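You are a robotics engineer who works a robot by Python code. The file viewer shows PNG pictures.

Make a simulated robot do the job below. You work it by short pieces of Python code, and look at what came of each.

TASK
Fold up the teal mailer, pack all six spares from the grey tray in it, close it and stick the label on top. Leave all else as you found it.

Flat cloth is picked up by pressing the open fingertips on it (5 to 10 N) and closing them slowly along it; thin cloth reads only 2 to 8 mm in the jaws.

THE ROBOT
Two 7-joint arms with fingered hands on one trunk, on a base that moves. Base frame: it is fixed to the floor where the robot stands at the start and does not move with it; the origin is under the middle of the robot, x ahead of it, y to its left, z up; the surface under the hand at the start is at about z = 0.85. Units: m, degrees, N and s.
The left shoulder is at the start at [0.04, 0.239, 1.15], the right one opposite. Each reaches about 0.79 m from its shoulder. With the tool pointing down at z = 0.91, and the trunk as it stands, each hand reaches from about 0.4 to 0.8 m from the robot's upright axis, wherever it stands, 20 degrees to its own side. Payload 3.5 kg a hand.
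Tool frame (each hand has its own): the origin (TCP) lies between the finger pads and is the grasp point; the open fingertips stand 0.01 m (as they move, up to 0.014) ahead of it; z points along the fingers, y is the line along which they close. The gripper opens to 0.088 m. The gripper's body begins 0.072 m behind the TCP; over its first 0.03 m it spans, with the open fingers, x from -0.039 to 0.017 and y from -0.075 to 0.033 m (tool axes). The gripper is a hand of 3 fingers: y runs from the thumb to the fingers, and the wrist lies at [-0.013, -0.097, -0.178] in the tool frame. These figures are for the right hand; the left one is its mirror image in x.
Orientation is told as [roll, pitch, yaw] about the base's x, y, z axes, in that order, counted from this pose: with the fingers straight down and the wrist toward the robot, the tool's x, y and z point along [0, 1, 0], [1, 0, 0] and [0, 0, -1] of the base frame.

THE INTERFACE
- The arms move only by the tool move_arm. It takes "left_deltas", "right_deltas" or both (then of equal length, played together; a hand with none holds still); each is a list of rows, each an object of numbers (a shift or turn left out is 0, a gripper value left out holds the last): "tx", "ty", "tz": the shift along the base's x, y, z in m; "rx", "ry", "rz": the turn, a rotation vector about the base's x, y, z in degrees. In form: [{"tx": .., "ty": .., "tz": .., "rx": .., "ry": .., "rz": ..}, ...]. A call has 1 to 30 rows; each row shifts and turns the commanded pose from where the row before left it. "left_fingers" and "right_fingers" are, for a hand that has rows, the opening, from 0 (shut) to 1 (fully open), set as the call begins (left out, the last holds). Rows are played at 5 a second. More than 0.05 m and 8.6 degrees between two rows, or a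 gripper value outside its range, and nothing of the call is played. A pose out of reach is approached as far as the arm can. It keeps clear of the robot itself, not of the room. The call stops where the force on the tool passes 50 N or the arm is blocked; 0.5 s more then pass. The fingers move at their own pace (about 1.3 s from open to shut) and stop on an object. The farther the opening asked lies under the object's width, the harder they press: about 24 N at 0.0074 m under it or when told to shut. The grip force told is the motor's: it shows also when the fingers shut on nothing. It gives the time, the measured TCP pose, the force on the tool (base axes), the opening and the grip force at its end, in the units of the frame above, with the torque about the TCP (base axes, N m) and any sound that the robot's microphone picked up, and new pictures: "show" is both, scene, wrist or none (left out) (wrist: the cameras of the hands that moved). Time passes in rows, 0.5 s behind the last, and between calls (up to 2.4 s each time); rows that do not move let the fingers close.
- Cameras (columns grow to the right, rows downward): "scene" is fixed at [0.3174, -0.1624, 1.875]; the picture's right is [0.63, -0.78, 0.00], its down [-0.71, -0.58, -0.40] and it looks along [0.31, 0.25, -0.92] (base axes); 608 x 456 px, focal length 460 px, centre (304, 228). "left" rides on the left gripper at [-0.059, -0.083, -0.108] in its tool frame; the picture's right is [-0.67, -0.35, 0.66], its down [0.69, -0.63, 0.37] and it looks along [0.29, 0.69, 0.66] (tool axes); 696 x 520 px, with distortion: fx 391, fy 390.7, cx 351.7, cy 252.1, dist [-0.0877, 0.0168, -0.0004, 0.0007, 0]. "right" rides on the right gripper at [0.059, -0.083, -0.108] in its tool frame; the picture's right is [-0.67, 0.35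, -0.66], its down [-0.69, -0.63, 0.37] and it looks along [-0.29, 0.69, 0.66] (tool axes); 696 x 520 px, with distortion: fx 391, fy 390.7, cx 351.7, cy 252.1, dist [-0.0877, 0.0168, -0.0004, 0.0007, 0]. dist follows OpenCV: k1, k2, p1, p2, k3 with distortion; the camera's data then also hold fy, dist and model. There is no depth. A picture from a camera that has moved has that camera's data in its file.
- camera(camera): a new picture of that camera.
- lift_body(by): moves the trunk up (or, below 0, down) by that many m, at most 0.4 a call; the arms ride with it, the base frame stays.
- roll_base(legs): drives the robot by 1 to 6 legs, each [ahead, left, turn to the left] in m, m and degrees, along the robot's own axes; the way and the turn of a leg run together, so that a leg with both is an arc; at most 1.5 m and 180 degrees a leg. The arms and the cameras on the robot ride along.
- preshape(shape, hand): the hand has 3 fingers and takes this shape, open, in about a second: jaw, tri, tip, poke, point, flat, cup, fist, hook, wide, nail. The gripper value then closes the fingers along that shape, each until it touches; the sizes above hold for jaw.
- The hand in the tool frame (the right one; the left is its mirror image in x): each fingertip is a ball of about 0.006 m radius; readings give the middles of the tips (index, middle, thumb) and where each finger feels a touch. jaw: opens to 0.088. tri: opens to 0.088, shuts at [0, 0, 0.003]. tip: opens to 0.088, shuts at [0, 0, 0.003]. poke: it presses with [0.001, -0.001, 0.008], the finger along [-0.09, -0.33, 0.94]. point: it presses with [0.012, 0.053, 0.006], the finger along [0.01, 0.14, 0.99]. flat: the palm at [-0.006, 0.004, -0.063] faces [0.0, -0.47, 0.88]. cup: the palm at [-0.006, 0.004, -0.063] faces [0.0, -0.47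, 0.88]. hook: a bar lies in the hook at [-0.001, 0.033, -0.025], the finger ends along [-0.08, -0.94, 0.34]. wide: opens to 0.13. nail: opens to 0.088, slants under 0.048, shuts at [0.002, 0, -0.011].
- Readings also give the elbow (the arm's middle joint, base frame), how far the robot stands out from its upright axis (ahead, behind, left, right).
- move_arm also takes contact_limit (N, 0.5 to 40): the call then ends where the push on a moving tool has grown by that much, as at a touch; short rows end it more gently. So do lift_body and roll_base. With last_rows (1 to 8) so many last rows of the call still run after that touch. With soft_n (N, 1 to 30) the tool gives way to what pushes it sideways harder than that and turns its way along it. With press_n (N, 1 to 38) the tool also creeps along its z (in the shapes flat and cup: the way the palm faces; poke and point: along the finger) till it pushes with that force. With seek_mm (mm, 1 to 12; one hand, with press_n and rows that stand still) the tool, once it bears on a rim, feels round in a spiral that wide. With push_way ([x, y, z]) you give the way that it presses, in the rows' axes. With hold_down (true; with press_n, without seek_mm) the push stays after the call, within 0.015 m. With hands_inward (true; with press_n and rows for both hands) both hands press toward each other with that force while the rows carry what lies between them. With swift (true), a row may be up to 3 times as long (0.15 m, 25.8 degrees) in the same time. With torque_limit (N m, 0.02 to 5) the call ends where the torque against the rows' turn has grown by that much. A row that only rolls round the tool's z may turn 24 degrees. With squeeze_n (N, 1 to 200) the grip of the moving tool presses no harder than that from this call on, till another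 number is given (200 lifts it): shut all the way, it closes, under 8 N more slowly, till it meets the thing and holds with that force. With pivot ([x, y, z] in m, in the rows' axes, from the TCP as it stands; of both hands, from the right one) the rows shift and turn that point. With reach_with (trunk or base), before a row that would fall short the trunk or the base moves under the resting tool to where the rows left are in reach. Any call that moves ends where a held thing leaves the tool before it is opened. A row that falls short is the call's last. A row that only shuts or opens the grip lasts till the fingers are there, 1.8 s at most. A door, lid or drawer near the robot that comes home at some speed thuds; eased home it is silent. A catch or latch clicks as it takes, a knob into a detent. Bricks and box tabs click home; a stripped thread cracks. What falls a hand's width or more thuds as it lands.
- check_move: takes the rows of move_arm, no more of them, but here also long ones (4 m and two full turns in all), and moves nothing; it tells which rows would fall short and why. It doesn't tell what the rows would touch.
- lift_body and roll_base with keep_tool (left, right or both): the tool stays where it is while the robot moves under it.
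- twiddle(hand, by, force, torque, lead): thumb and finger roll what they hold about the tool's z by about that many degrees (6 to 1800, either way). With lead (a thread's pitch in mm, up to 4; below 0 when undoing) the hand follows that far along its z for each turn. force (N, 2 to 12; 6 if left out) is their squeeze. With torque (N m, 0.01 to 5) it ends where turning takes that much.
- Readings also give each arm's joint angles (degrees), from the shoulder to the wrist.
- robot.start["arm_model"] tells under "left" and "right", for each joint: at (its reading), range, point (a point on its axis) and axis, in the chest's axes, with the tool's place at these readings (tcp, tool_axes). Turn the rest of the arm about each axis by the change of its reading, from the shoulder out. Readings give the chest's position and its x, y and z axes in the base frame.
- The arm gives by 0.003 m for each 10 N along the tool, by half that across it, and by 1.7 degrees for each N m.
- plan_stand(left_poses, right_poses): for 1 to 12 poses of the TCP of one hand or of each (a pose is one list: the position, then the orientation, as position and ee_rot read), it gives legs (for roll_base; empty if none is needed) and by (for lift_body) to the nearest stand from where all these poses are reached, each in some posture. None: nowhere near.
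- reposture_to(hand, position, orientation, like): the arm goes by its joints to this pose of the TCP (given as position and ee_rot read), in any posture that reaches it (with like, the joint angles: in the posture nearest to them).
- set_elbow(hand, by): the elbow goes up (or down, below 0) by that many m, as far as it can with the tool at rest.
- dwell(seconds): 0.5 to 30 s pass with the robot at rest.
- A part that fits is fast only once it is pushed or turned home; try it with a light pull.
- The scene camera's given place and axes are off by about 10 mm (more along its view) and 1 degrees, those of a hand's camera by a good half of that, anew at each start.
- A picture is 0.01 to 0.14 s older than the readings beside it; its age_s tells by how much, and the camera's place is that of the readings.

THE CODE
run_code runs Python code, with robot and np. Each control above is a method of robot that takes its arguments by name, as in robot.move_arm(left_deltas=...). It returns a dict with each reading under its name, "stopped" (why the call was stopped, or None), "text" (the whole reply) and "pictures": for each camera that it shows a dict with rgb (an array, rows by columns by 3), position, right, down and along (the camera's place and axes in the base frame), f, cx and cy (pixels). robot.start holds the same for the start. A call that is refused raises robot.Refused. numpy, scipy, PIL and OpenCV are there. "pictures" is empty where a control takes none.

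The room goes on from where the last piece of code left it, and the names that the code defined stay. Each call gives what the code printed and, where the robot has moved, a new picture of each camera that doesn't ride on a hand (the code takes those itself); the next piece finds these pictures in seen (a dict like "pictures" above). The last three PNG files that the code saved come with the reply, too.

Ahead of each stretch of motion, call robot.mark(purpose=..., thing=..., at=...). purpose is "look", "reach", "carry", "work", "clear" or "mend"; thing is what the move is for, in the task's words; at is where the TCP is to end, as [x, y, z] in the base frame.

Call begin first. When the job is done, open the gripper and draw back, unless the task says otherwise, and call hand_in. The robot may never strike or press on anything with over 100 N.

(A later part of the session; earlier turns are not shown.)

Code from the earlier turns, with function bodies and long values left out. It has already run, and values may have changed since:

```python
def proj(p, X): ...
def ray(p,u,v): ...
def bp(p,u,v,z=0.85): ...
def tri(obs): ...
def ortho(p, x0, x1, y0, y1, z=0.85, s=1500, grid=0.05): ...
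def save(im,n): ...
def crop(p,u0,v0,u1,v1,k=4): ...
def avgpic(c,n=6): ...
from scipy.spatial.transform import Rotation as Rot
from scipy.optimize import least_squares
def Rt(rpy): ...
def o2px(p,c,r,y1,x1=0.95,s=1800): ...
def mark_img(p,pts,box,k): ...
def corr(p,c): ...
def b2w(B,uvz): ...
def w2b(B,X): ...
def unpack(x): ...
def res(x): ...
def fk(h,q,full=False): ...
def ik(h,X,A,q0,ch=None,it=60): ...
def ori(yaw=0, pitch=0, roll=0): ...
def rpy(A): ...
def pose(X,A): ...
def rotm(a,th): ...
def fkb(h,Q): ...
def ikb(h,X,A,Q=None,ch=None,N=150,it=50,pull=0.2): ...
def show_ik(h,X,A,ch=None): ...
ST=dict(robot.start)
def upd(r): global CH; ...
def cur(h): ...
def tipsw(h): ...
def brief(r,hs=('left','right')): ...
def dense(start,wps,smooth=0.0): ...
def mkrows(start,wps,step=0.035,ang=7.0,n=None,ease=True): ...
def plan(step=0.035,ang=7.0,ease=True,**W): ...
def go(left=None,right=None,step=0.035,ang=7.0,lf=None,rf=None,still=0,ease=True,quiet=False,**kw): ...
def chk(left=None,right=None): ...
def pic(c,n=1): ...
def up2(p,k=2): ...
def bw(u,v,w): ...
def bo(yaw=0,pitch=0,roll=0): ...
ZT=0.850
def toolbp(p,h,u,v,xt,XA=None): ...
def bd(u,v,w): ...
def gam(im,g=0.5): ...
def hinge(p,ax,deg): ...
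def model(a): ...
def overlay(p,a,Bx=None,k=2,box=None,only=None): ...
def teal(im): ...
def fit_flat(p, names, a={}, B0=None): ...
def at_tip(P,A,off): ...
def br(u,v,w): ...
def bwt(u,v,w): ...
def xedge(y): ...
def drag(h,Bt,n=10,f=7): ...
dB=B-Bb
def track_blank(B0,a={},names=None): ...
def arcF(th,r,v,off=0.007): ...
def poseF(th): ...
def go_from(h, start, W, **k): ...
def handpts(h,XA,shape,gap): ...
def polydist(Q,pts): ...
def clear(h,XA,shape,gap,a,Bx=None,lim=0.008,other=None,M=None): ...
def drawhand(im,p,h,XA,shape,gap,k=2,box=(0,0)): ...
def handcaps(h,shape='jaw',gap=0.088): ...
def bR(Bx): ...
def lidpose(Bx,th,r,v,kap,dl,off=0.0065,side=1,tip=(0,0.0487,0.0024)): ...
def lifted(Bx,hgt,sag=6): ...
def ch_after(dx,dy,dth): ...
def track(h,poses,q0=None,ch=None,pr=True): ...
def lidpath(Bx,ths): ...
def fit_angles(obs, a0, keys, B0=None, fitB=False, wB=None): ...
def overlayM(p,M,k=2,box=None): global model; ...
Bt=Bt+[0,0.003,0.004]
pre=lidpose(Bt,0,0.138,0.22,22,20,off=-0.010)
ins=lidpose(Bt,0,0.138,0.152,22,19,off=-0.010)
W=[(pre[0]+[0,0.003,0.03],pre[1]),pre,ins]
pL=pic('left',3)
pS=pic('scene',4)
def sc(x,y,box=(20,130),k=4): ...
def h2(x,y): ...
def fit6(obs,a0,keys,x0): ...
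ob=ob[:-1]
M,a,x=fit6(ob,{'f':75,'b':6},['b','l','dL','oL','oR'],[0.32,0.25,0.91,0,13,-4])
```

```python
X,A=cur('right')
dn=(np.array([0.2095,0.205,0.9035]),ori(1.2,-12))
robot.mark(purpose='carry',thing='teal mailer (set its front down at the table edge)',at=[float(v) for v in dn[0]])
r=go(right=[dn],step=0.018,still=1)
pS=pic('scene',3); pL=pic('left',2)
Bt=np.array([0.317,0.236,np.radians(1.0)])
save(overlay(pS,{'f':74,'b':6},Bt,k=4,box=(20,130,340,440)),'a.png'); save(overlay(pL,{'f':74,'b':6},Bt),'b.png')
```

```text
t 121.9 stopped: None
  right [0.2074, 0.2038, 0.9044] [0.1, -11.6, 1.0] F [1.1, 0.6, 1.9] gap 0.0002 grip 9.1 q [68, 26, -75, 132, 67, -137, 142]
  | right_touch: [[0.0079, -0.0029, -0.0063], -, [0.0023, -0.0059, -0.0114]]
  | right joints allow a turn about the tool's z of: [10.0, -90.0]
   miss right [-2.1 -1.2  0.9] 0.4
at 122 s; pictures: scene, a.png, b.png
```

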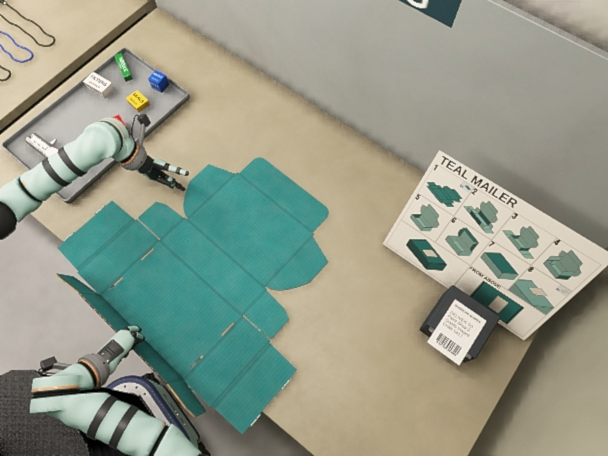

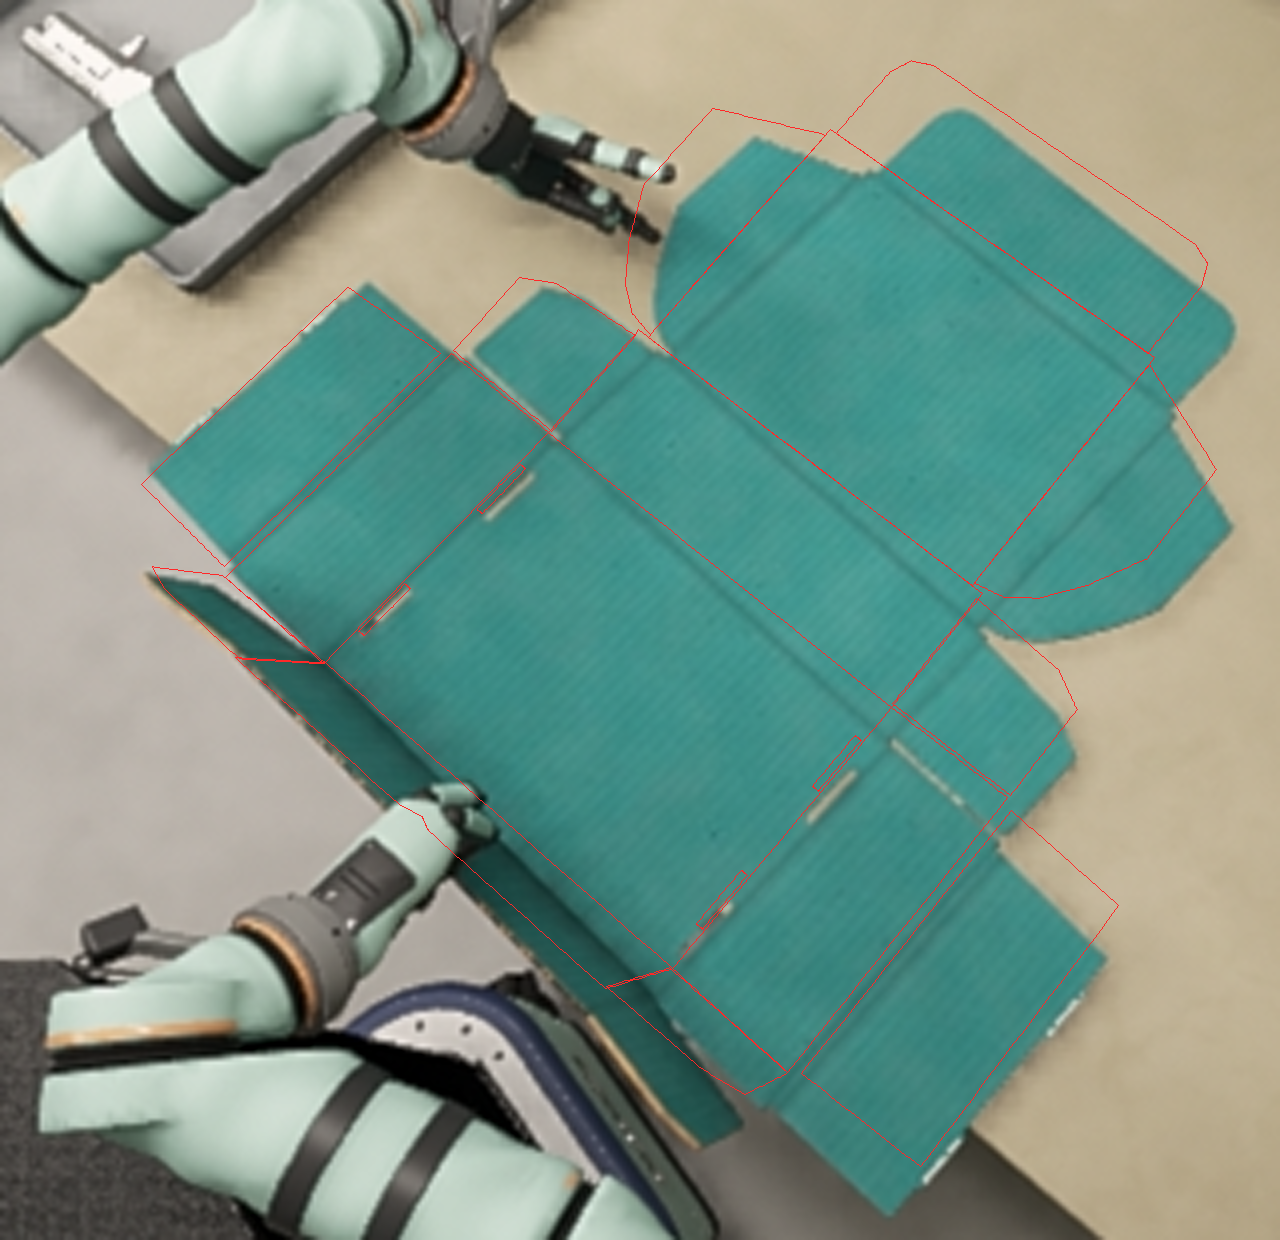

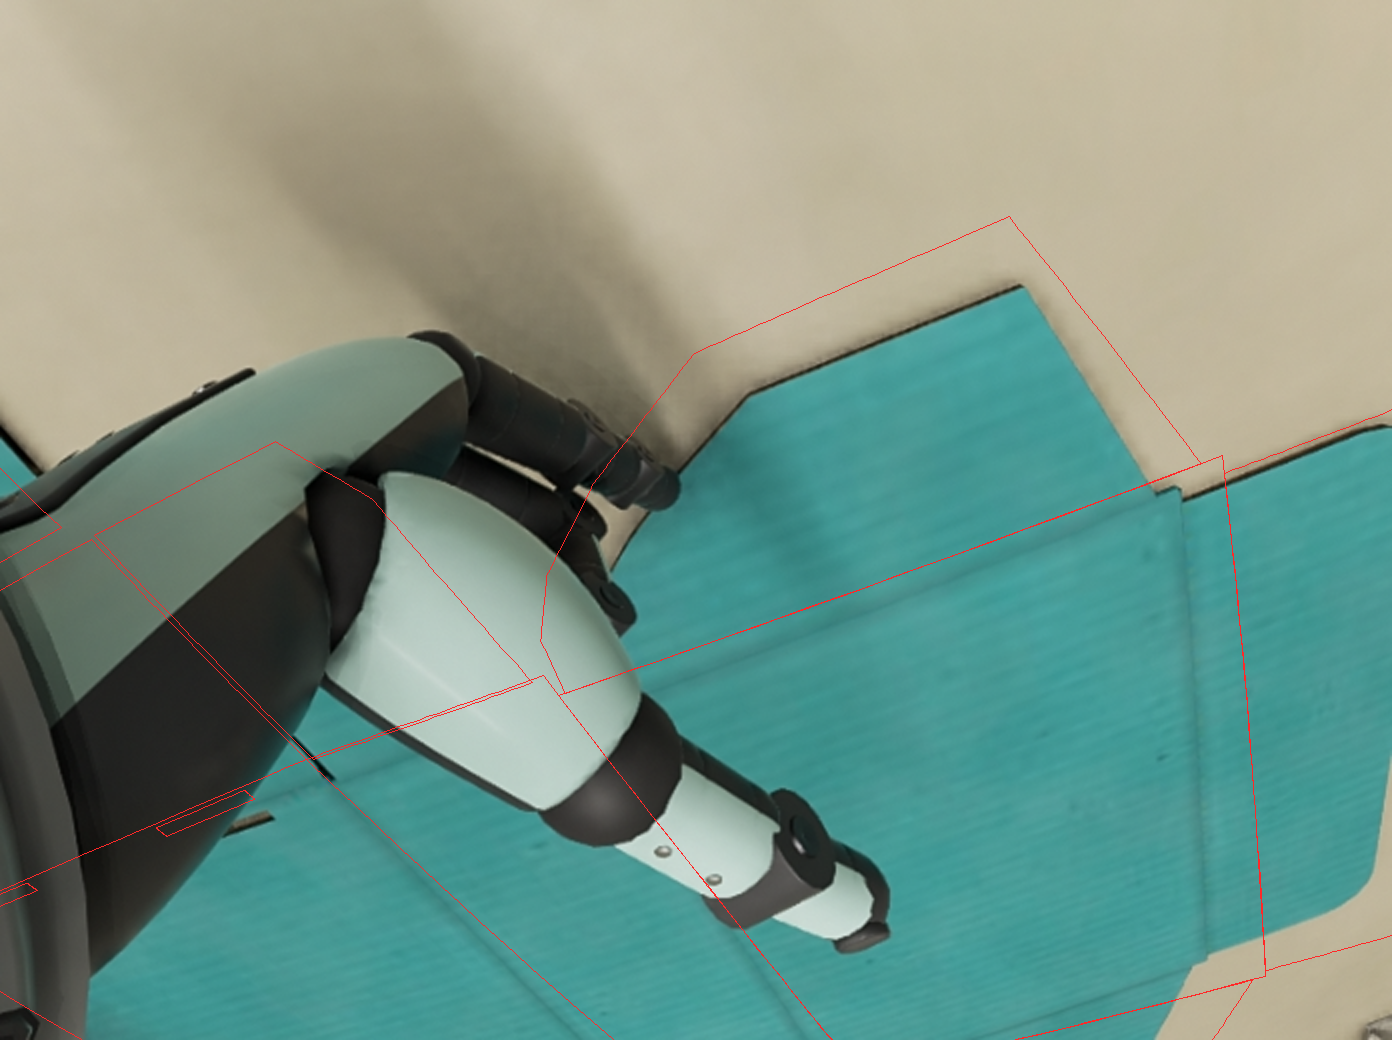

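```python
Bn,n,gr=fit_flat(pS,['ebL','dL','dR','tuck','iR','ebR'],B0=[0.312,0.229,np.radians(-3)]); Bn,n,gr=fit_flat(pS,['ebL','dL','dR','tuck','iR','ebR'],B0=Bn); B=Bn+dB; print(B[:2],np.degrees(B[2]),n)
X,A=cur('right')
up=(X+[0.017,0.0,0.084],ori(6,-2))
pre=lidpose(B+[0,0,0.04],0,0.135,0.232,22,0,off=-0.012)
robot.mark(purpose='mend',thing='teal mailer (tilt it up again)',at=[float(v) for v in up[0]])
track('left',[cur('left'),pre,lidpose(B+[0,0,0.04],0,0.14,0.155,22,0,off=-0.012)])
r=go(left=[pre],right=[up],step=0.02,ang=5,still=1)
pS=pic('scene',4); pL=pic('left',3)
save(crop(pS,20,130,340,440,4),'a.png'); save(up2(pL),'b.png')
```

```text
[0.30898234 0.22845199] -2.3928616992836123 252
   [0.549 0.401 0.909] [ 57  43 -21  57 104 -92 157] err 0.0 mar 15 elb [0.2  0.58 1.03] d 0.571
   [0.535 0.462 0.912] [ 46  45  -7  54 118 -88 136] err 0.0 mar 25 elb [0.17 0.62 1.  ] d 0.572
   [0.54  0.385 0.912] [ 48  41 -12  60 111 -80 142] err 0.0 mar 30 elb [0.18 0.59 0.99] d 0.562
t 123.8 stopped: None
  left [0.536, 0.4634, 0.9109] [-75.9, 89.9, 36.2] F [0.8, -0.3, 0.4] gap 0.0824 grip 0.1 q [45, 43, -1, 56, 114, -91, 138]
  right [0.2264, 0.2055, 0.9892] [0.0, -2.1, 6.4] F [-0.4, 0.0, -0.9] gap 0.0002 grip 8.7 q [80, 30, -60, 129, 93, -132, 132]
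  | right_touch: [[0.0059, -0.0026, -0.0078], -, [0.0025, -0.0063, -0.0078]]
  | left joints allow a turn about the tool's z of: [140.0, -20.0]
  | right joints allow a turn about the tool's z of: [30.0, -150.0]
   miss left [ 1.3  1.1 -0.8] 0.2
   miss right [2.  1.7 0.8] 0.4
at 124 s; pictures: scene, a.png, b.png
```

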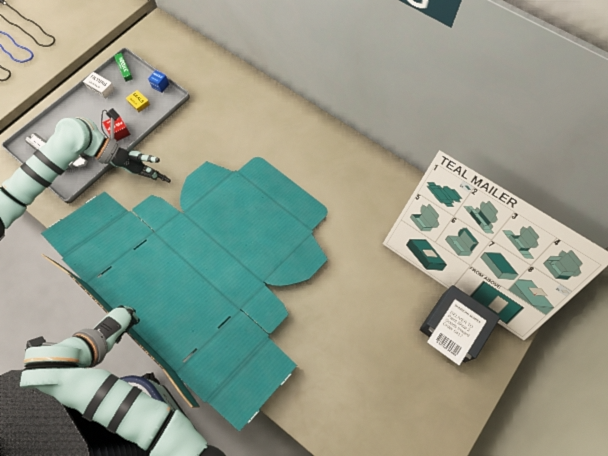

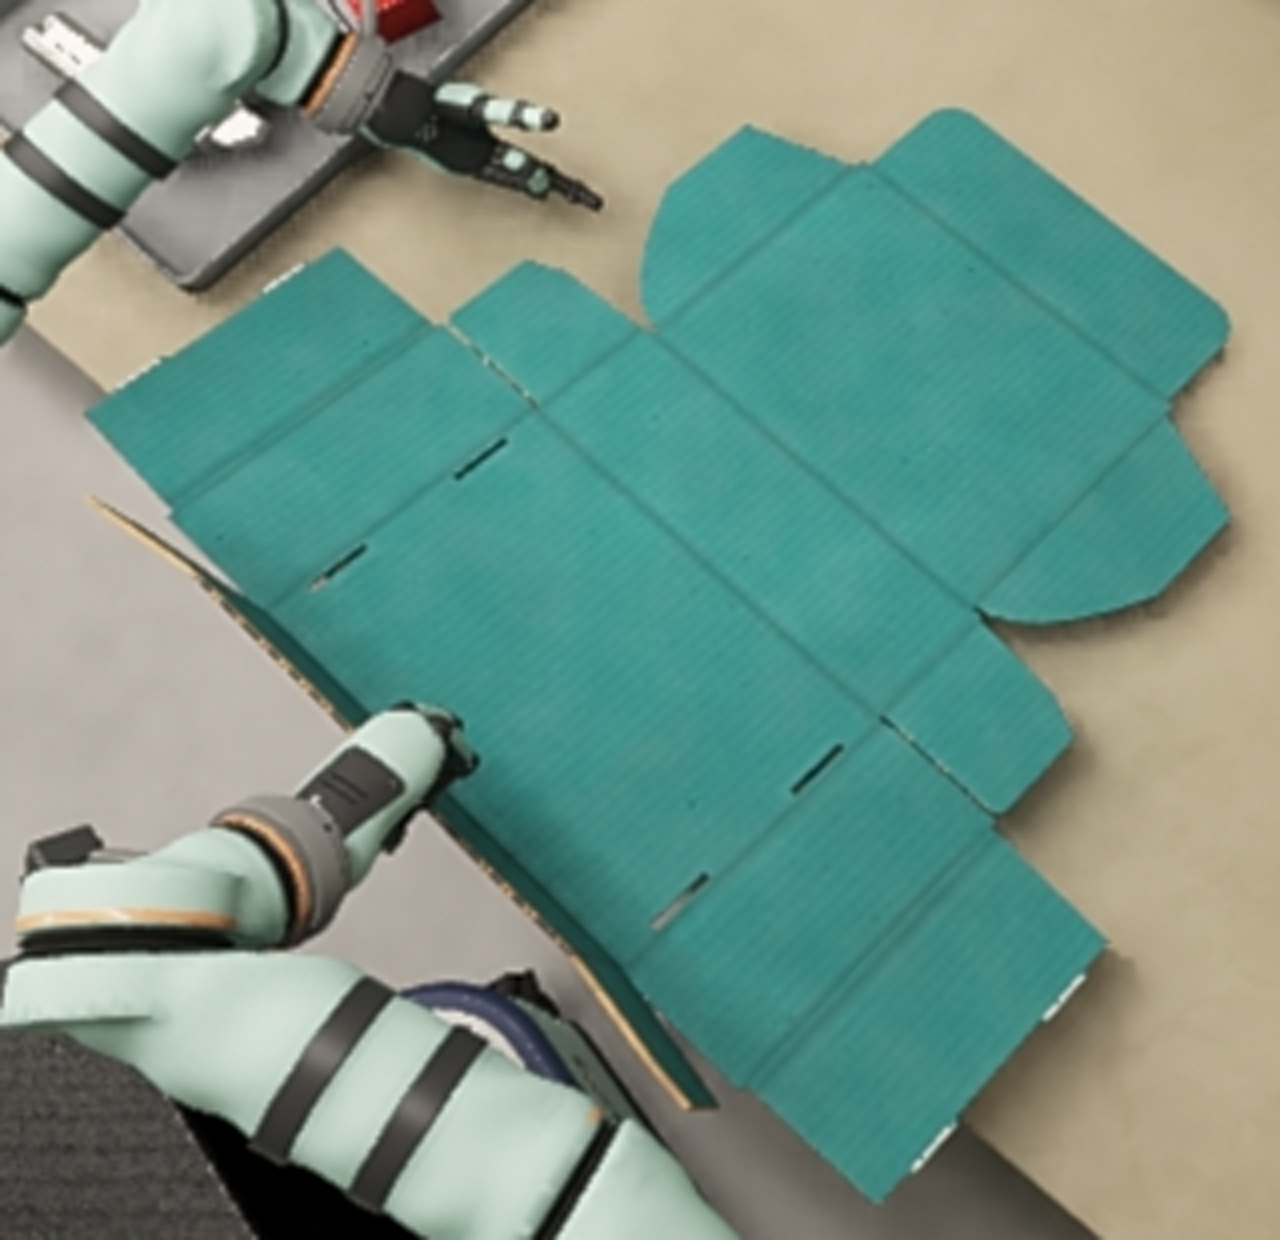

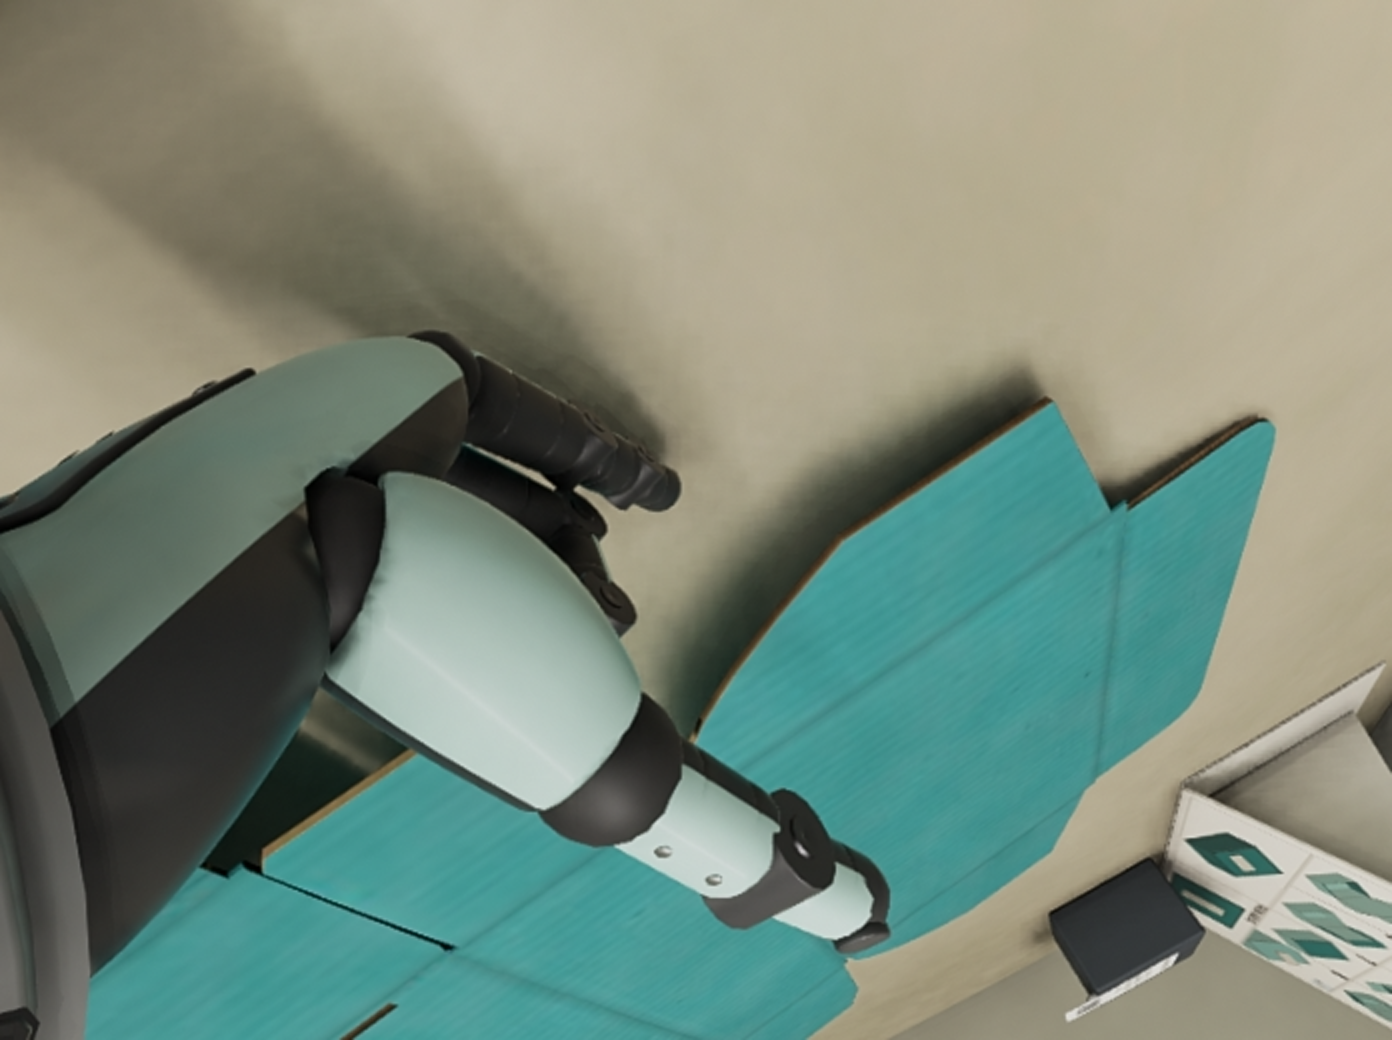

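```python
ob=[(pS,'iL',1,sc(84,413)),(pS,'iL',2,sc(340,246)),(pS,'iR',1,sc(877,1205)),(pS,'iR',2,sc(1108,942)),(pS,'base',2,sc(537,406)),(pS,'base',1,sc(882,716)),(pS,'dL',5,sc(748,125)),(pS,'dR',5,sc(1230,518)),(pS,'dR',4,sc(1160,596)),(pS,'lid',0,sc(974,607)),(pS,'lid',3,sc(654,329)),(pS,'ebR',2,sc(1073,738)),(pS,'ebL',2,sc(527,260)),
 (pL,'dL',5,h2(1052,402)),(pL,'dL',4,h2(842,542)),(pL,'lid',2,h2(1124,502)),(pL,'base',2,h2(455,949))]
M,a,x=fit6(ob,{'f':75,'b':1,'l':4},['b','l','dL','oL','oR'],[0.32,0.25,0.91,0,13,-4])
print(M['dL'].round(3))
Bl=np.array([x[0]-0.001,x[1],np.radians(x[5])])
for r_,v_,w_,dl in [(0.135,0.16,0.012,0),(0.135,0.15,0.012,0),(0.125,0.145,0.014,0),(0.125,0.14,0.016,-4),(0.12,0.14,0.017,-4)]:
    ins=lidpose(Bl,0,r_,v_,22,dl,off=-w_+0.001); print(r_,v_,w_,dl,clear('left',ins,'tip',0.088,{},M=M))
save(overlayM(pL,M),'b.png')
```

```text
[0.3148 0.2308 0.9119] [ 1.1 12.  -1.9  3.   2.3 -0.   0.  -3.4] rms 0.62
[[0.493 0.356 0.883]
 [0.497 0.375 0.883]
 [0.51  0.391 0.882]
 [0.533 0.409 0.88 ]
 [0.568 0.426 0.876]
 [0.634 0.424 0.868]
 [0.66  0.35  0.864]]
0.135 0.16 0.012 0 {'idx/dL': 7, 'mid/dL': 2, 'idx/table': 5, 'itip/table': 5}
0.135 0.15 0.012 0 {'idx/dL': 3, 'mid/dL': 0, 'idx/table': 5, 'itip/table': 5}
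0.125 0.145 0.014 0 {'palm/ebL': 2, 'idx/dL': 3, 'mid/dL': 1, 'idx/table': 7, 'itip/table': 7}
0.125 0.14 0.016 -4 {'mid/ebL': 8, 'palm/ebL': -1, 'idx/dL': 2, 'itip/dL': 8, 'mid/dL': 1, 'idx/table': 7}
0.12 0.14 0.017 -4 {'mid/ebL': 3, 'palm/ebL': -5, 'idx/dL': 3, 'itip/dL': 8, 'mid/dL': 2}
at 124 s; pictures: b.png
```

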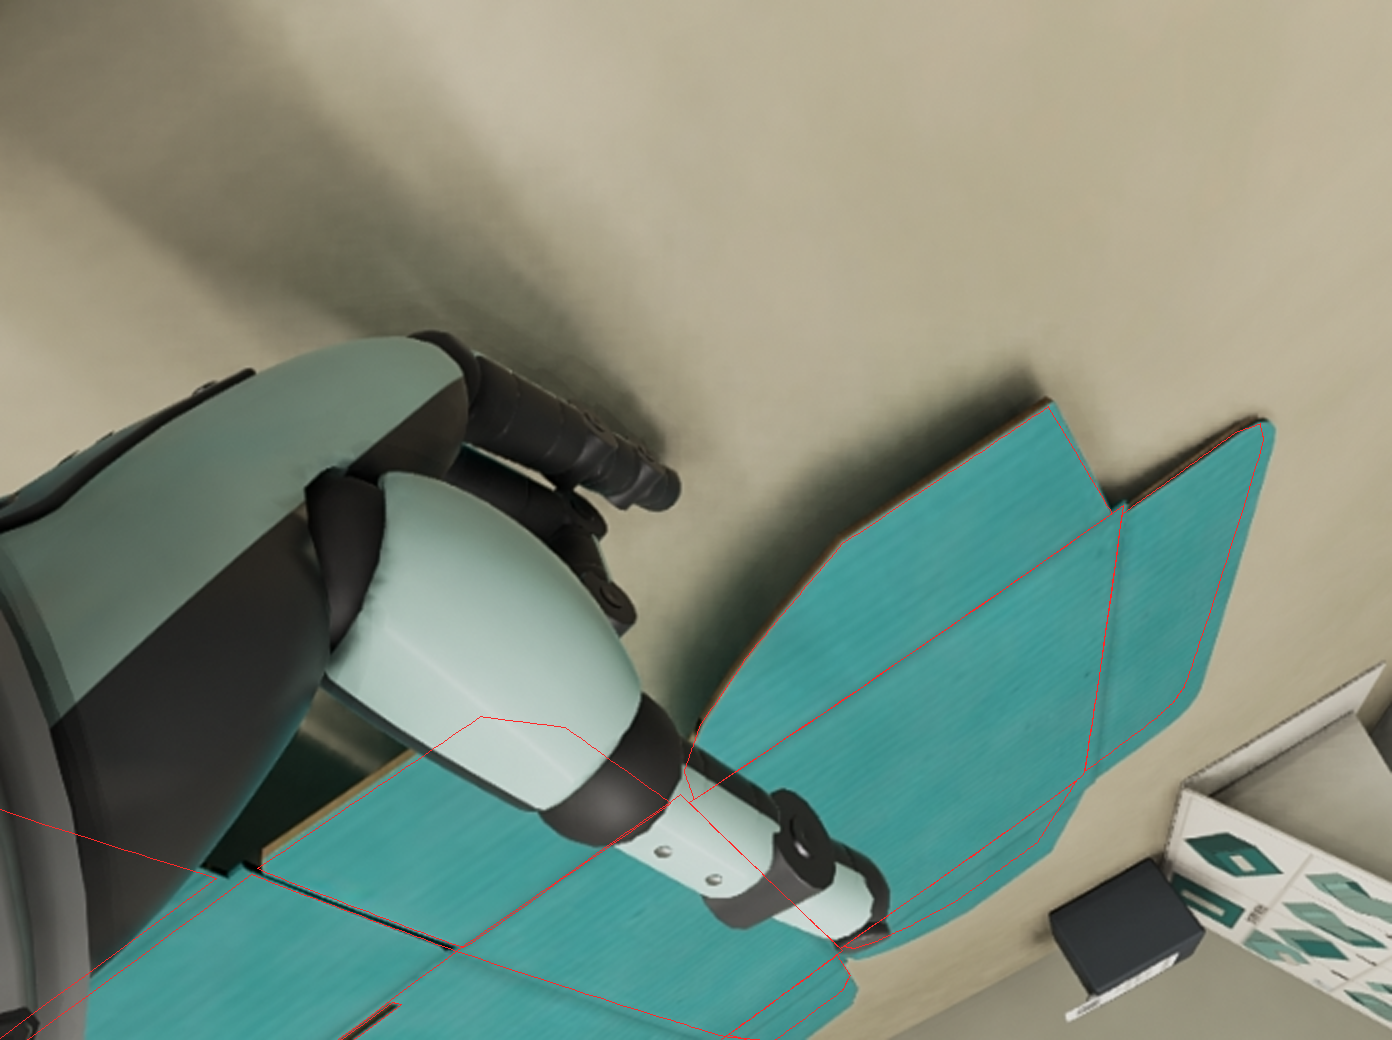

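```python
ins=lidpose(Bl,0,0.136,0.151,22,0,off=-0.0135)
robot.mark(purpose='reach',thing='teal mailer lid and back wall',at=[float(v) for v in ins[0]])
r=go(left=[ins],step=0.018,still=1)
pL1=pic('left',2)
X,A=cur('right'); dn=(X+[-0.020,0,-0.0845],ori(2,-12))
robot.mark(purpose='carry',thing='teal mailer (set its front down at the table edge)',at=[float(v) for v in dn[0]])
r=go(right=[dn],step=0.018,still=2)
pS=pic('scene',3); pL=pic('left',2)
save(overlayM(pL1,M),'c.png'); save(overlay(pS,{'f':74,'b':6},B,k=4,box=(20,130,340,440)),'a.png'); save(overlay(pL,{'f':74,'b':6},B),'b.png')
```

```text
t 125.3 stopped: None
  left [0.5448, 0.3754, 0.9135] [104.3, 89.6, -145.3] F [0.2, 0.8, -0.7] gap 0.0825 grip 0.1 q [49, 36, -7, 58, 107, -86, 142]
  | left_touch: [[-0.0033, 0.0365, -0.0154], -, -]
  | right_touch: [[0.0056, -0.0015, -0.0064], -, [0.0026, -0.0063, -0.0082]]
  | left joints allow a turn about the tool's z of: [80.0, -20.0]
   miss left [-0.2 -1.2  0.3] 0.5
t 127.0 stopped: None
  right [0.2052, 0.2049, 0.9052] [0.2, -12.0, 2.1] F [1.4, 0.9, 1.0] gap 0.0002 grip 9.2 q [68, 27, -75, 132, 65, -135, 141]
  | left_mean force: [-0.06, 0.35, -0.4]
  | left_touch: [[-0.0025, 0.0363, -0.0137], -, -]
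  | right_mean force: [-0.07, 0.88, 0.86]
  | right_touch: [[0.0058, -0.0015, -0.0072], -, [0.0039, -0.0069, -0.011]]
  | right joints allow a turn about the tool's z of: [10.0, -90.0]
   miss right [-1.3 -0.5  0.7] 0.2
at 127 s; pictures: scene, c.png, a.png, b.png
```

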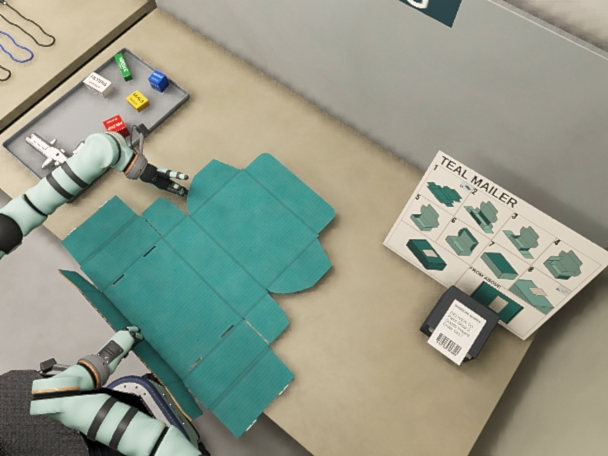

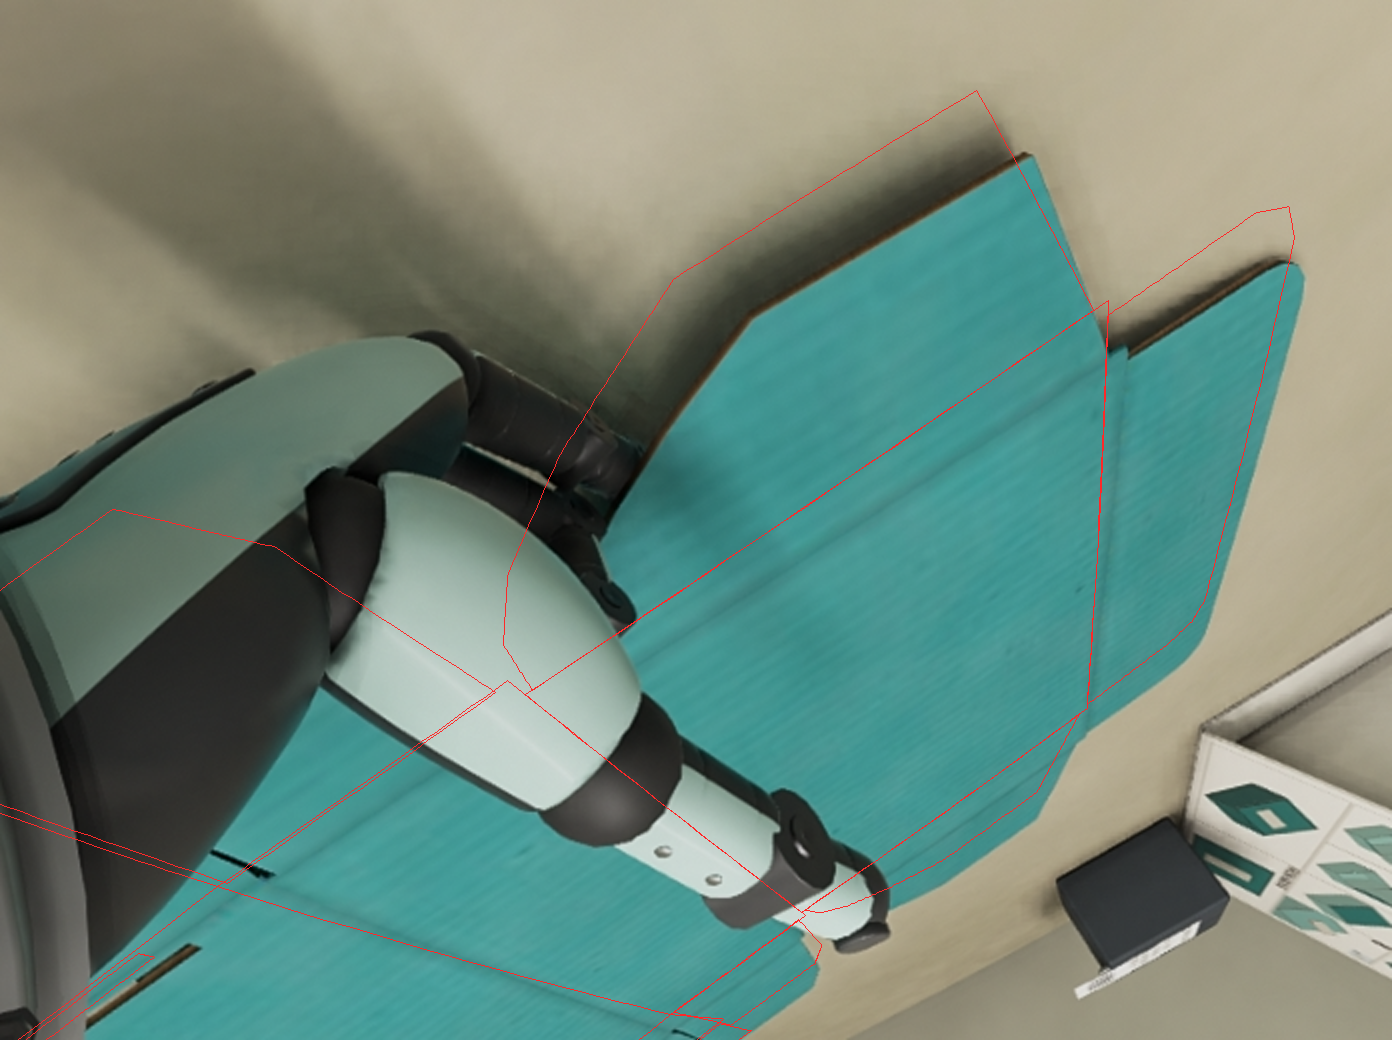

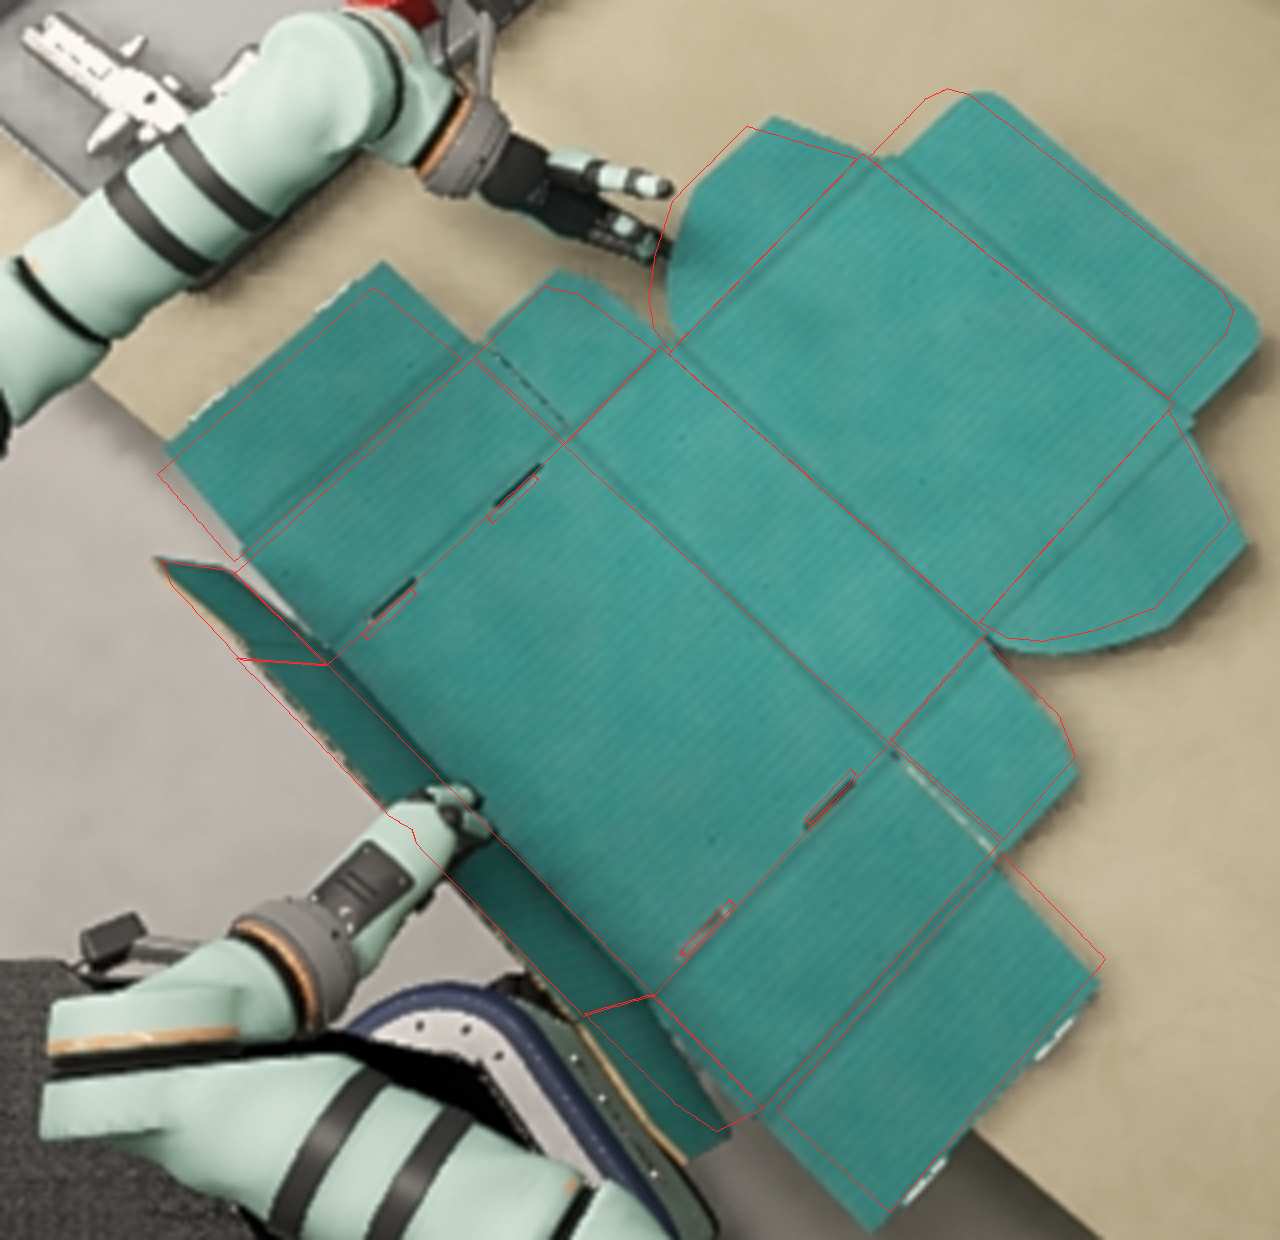

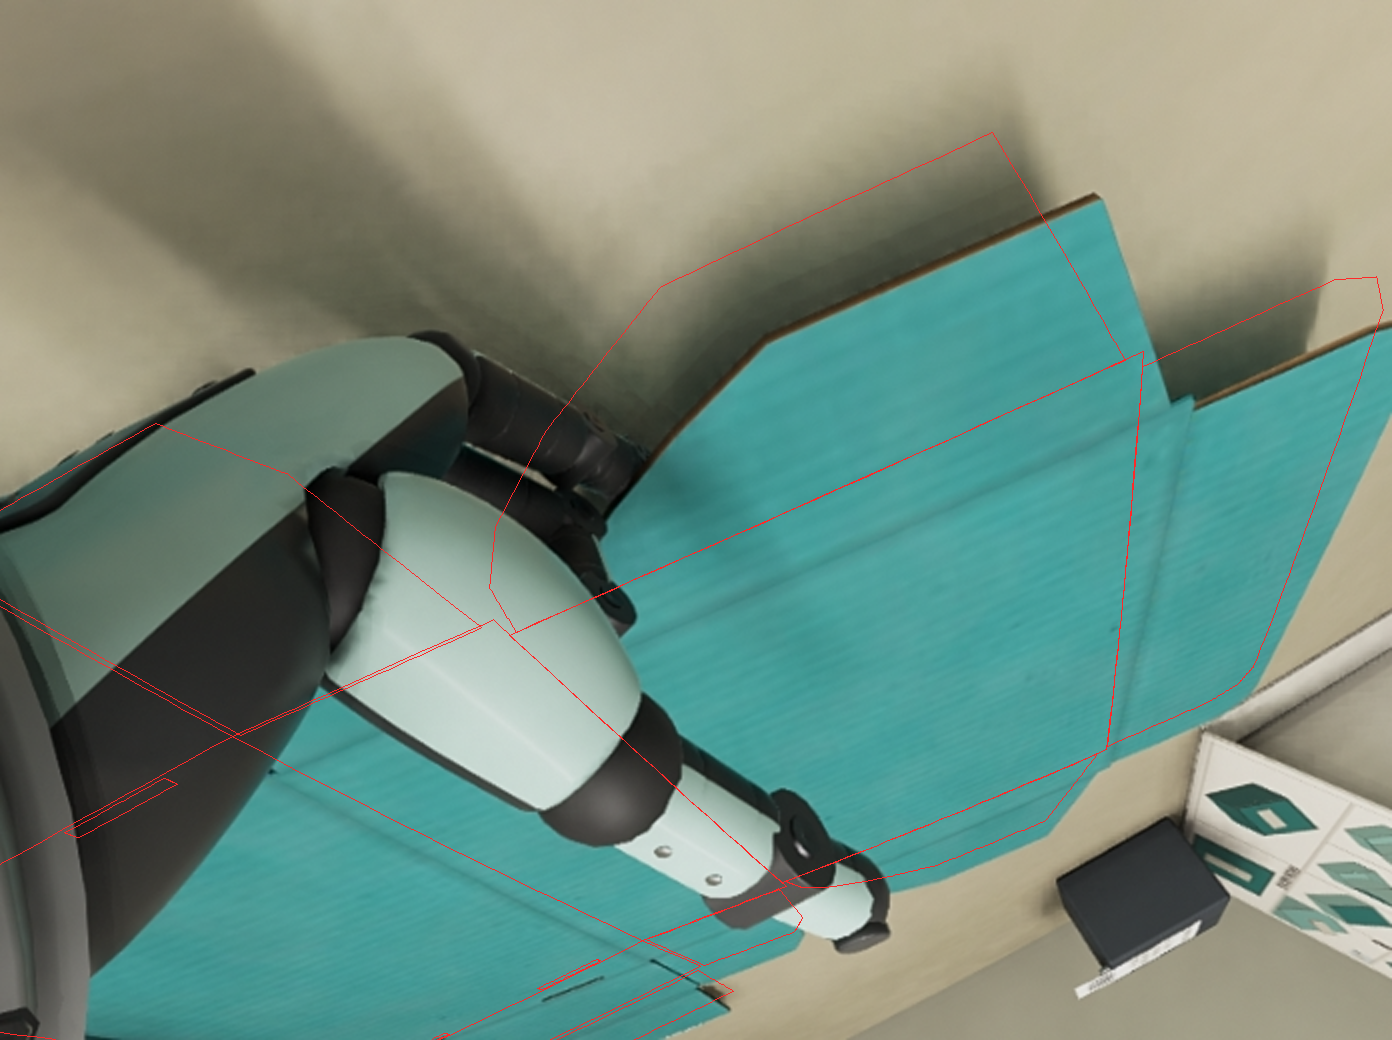

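```python
print(ST['left_fingertips'])
ob=[(pS,'iL',1,sc(165,451)),(pS,'iL',2,sc(384,261)),(pS,'iR',1,sc(873,1231)),(pS,'iR',2,sc(1100,985)),(pS,'base',2,sc(567,430)),(pS,'base',1,sc(890,752)),(pS,'dL',5,sc(773,115)),(pS,'dR',5,sc(1250,544)),(pS,'dR',4,sc(1176,622)),(pS,'lid',0,sc(986,635)),(pS,'ebL',2,sc(560,270)),
 (pL,'dL',5,h2(1102,198)),(pL,'dL',4,h2(768,343)),(pL,'lid',2,h2(1190,396))]
M,a,x=fit6(ob,{'f':75,'b':2,'l':0},['b','l','dL','oL','oR'],[0.31,0.23,0.855,0,0,-4])
B=np.array([x[0],x[1],np.radians(x[5])]); print(M['base'].round(3)); print('table edge u',w2b(B,[xedge(0.25),0.25,0]))
holdR=(bw(0.008,0.03,0.008),bR(B)@ori(0,-1)@Rot.from_euler('y',20,degrees=True).as_matrix())
X,A=cur('right'); XL,AL=cur('left')
Rl=Rot.from_rotvec(AL[:,0]*np.radians(14)).as_matrix(); 
if (Rl@AL)[2,2]<AL[2,2]: Rl=Rl.T
cpt=XL+AL@np.array([-0.003,0.0363,-0.014]); WL=[(cpt+[0,0,0.006]+Rl@(XL-cpt),Rl@AL)]
WR=[(X+[-0.002,0,0.012],A),(X+[0.008,0.004,0.045],bo(0,-8)),(bw(-0.025,0.02,0.105),holdR[1]),(holdR[0]+[0.002,0,0.07],holdR[1]),(holdR[0]+[0,0,0.016],holdR[1])]
for w in mkrows(cur('right'),WR,0.015,ease=False)[1]: print(np.round(w2b(B,w[0]),3),clear('right',w,'tip',0.088,{},M=M,lim=0.004))
print(clear('left',WL[0],'tip',0.088,{},M=M))
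```

```text
[[-0.0003, 0.0502, 0.0022], [0.0077, -0.0029, -0.0389], [0.0004, -0.0494, 0.0012]]
[0.3126 0.2258 0.8621] [ 1.5 -2.7 -4.8 -1.4  2.7  1.8 -0.8  2. ] rms 0.84
[[0.21  0.095 0.856]
 [0.392 0.08  0.864]
 [0.415 0.357 0.871]
 [0.233 0.372 0.863]]
table edge u [-0.05114843  0.02000489  0.        ]
[-0.107 -0.03   0.919] {'mid/front': 3}
[-0.103 -0.028  0.933] {}
[-0.099 -0.026  0.947] {}
[-0.088 -0.019  0.951] {}
[-0.076 -0.012  0.952] {}
[-0.064 -0.004  0.952] {}
[-0.051  0.004  0.953] {}
[-0.039  0.011  0.954] {}
[-0.027  0.019  0.955] {}
[-0.015  0.023  0.948] {}
[-0.004  0.026  0.939] {}
[0.007 0.029 0.93 ] {}
[0.01  0.03  0.917] {}
[0.009 0.03  0.903] {}
[0.009 0.03  0.888] {}
[0.008 0.03  0.874] {'itip/base': 0, 'ttip/base': 2}
{'idx/dL': 0, 'itip/dL': -1}
at 127 s; pictures: none, as the robot has not moved
```

```python
robot.mark(purpose='reach',thing='teal mailer (hold its floor)',at=[float(v) for v in holdR[0]])
r=go(left=WL,right=WR,rf=1.0,step=0.022,ang=6)
r=upd(robot.move_arm(right_deltas=[{'tz':-0.006},{'tz':-0.005},{'tz':-0.003}]+[{}]*5,press_n=16,hold_down=True,push_way=[0,0,-1])); brief(r)
print(w2b(B,tipsw('right')).round(4),w2b(B,tipsw('left')).round(4))
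pS=pic('scene',3); pL=pic('left',2); pR=pic('right',2)
save(overlay(pS,{'f':74,'b':14},B,k=4,box=(20,130,340,440)),'a.png'); save(overlay(pL,{'f':74,'b':14},B),'b.png'); save(overlay(pR,{'f':74,'b':14},B),'c.png')
```

```text
t 129.7 stopped: None
  left [0.542, 0.3846, 0.9237] [179.1, 75.7, -70.6] F [0.9, 0.4, -0.4] gap 0.0804 grip 0.1 q [46, 33, 1, 55, 116, -84, 130]
  right [0.3226, 0.2558, 0.8732] [19.7, -0.7, -4.8] F [-0.5, 0.4, 0.4] gap 0.0833 grip 0.0 q [62, 20, -60, 102, 52, -92, 112]
  | left_touch: [[-0.0012, 0.0415, -0.0009], -, -]
  | left joints allow a turn about the tool's z of: [130.0, -20.0]
  | right joints allow a turn about the tool's z of: [60.0, -60.0]
   miss left [0.6 0.3 2.1] 0.3
   miss right [-0.5  0.8 -0.8] 0.4
t 131.5 stopped: None
  left [0.5407, 0.3834, 0.9227] [179.2, 75.7, -70.5] F [-0.6, -0.6, -3.9] gap 0.077 grip 0.0 q [46, 33, 1, 54, 116, -84, 130]
  right [0.3237, 0.2551, 0.8593] [19.8, -0.3, -4.7] F [3.5, 0.8, 15.2] gap 0.088 grip 0.1 q [61, 20, -60, 101, 50, -90, 110]
  | left_mean force: [0.52, -0.48, -3.05]
  | left_touch: [[0.0006, 0.0457, 0.0013], -, -]
  | right_mean force: [3.21, -0.63, 16.9]
  | right_still pressing with: 16
  | right_touch: [[-0.0026, 0.0506, 0.0056], -, [-0.0026, -0.0549, 0.005]]
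  | right joints allow a turn about the tool's z of: [60.0, -60.0]
[[ 0.0593  0.0305  0.8575]
 [ 0.0051  0.0098  0.8948]
 [-0.0429  0.0313  0.8578]] [[0.22   0.1644 0.8744]
 [0.1909 0.2076 0.9159]
 [0.2093 0.186  0.9709]]
at 132 s; pictures: scene, a.png, b.png, c.png
```

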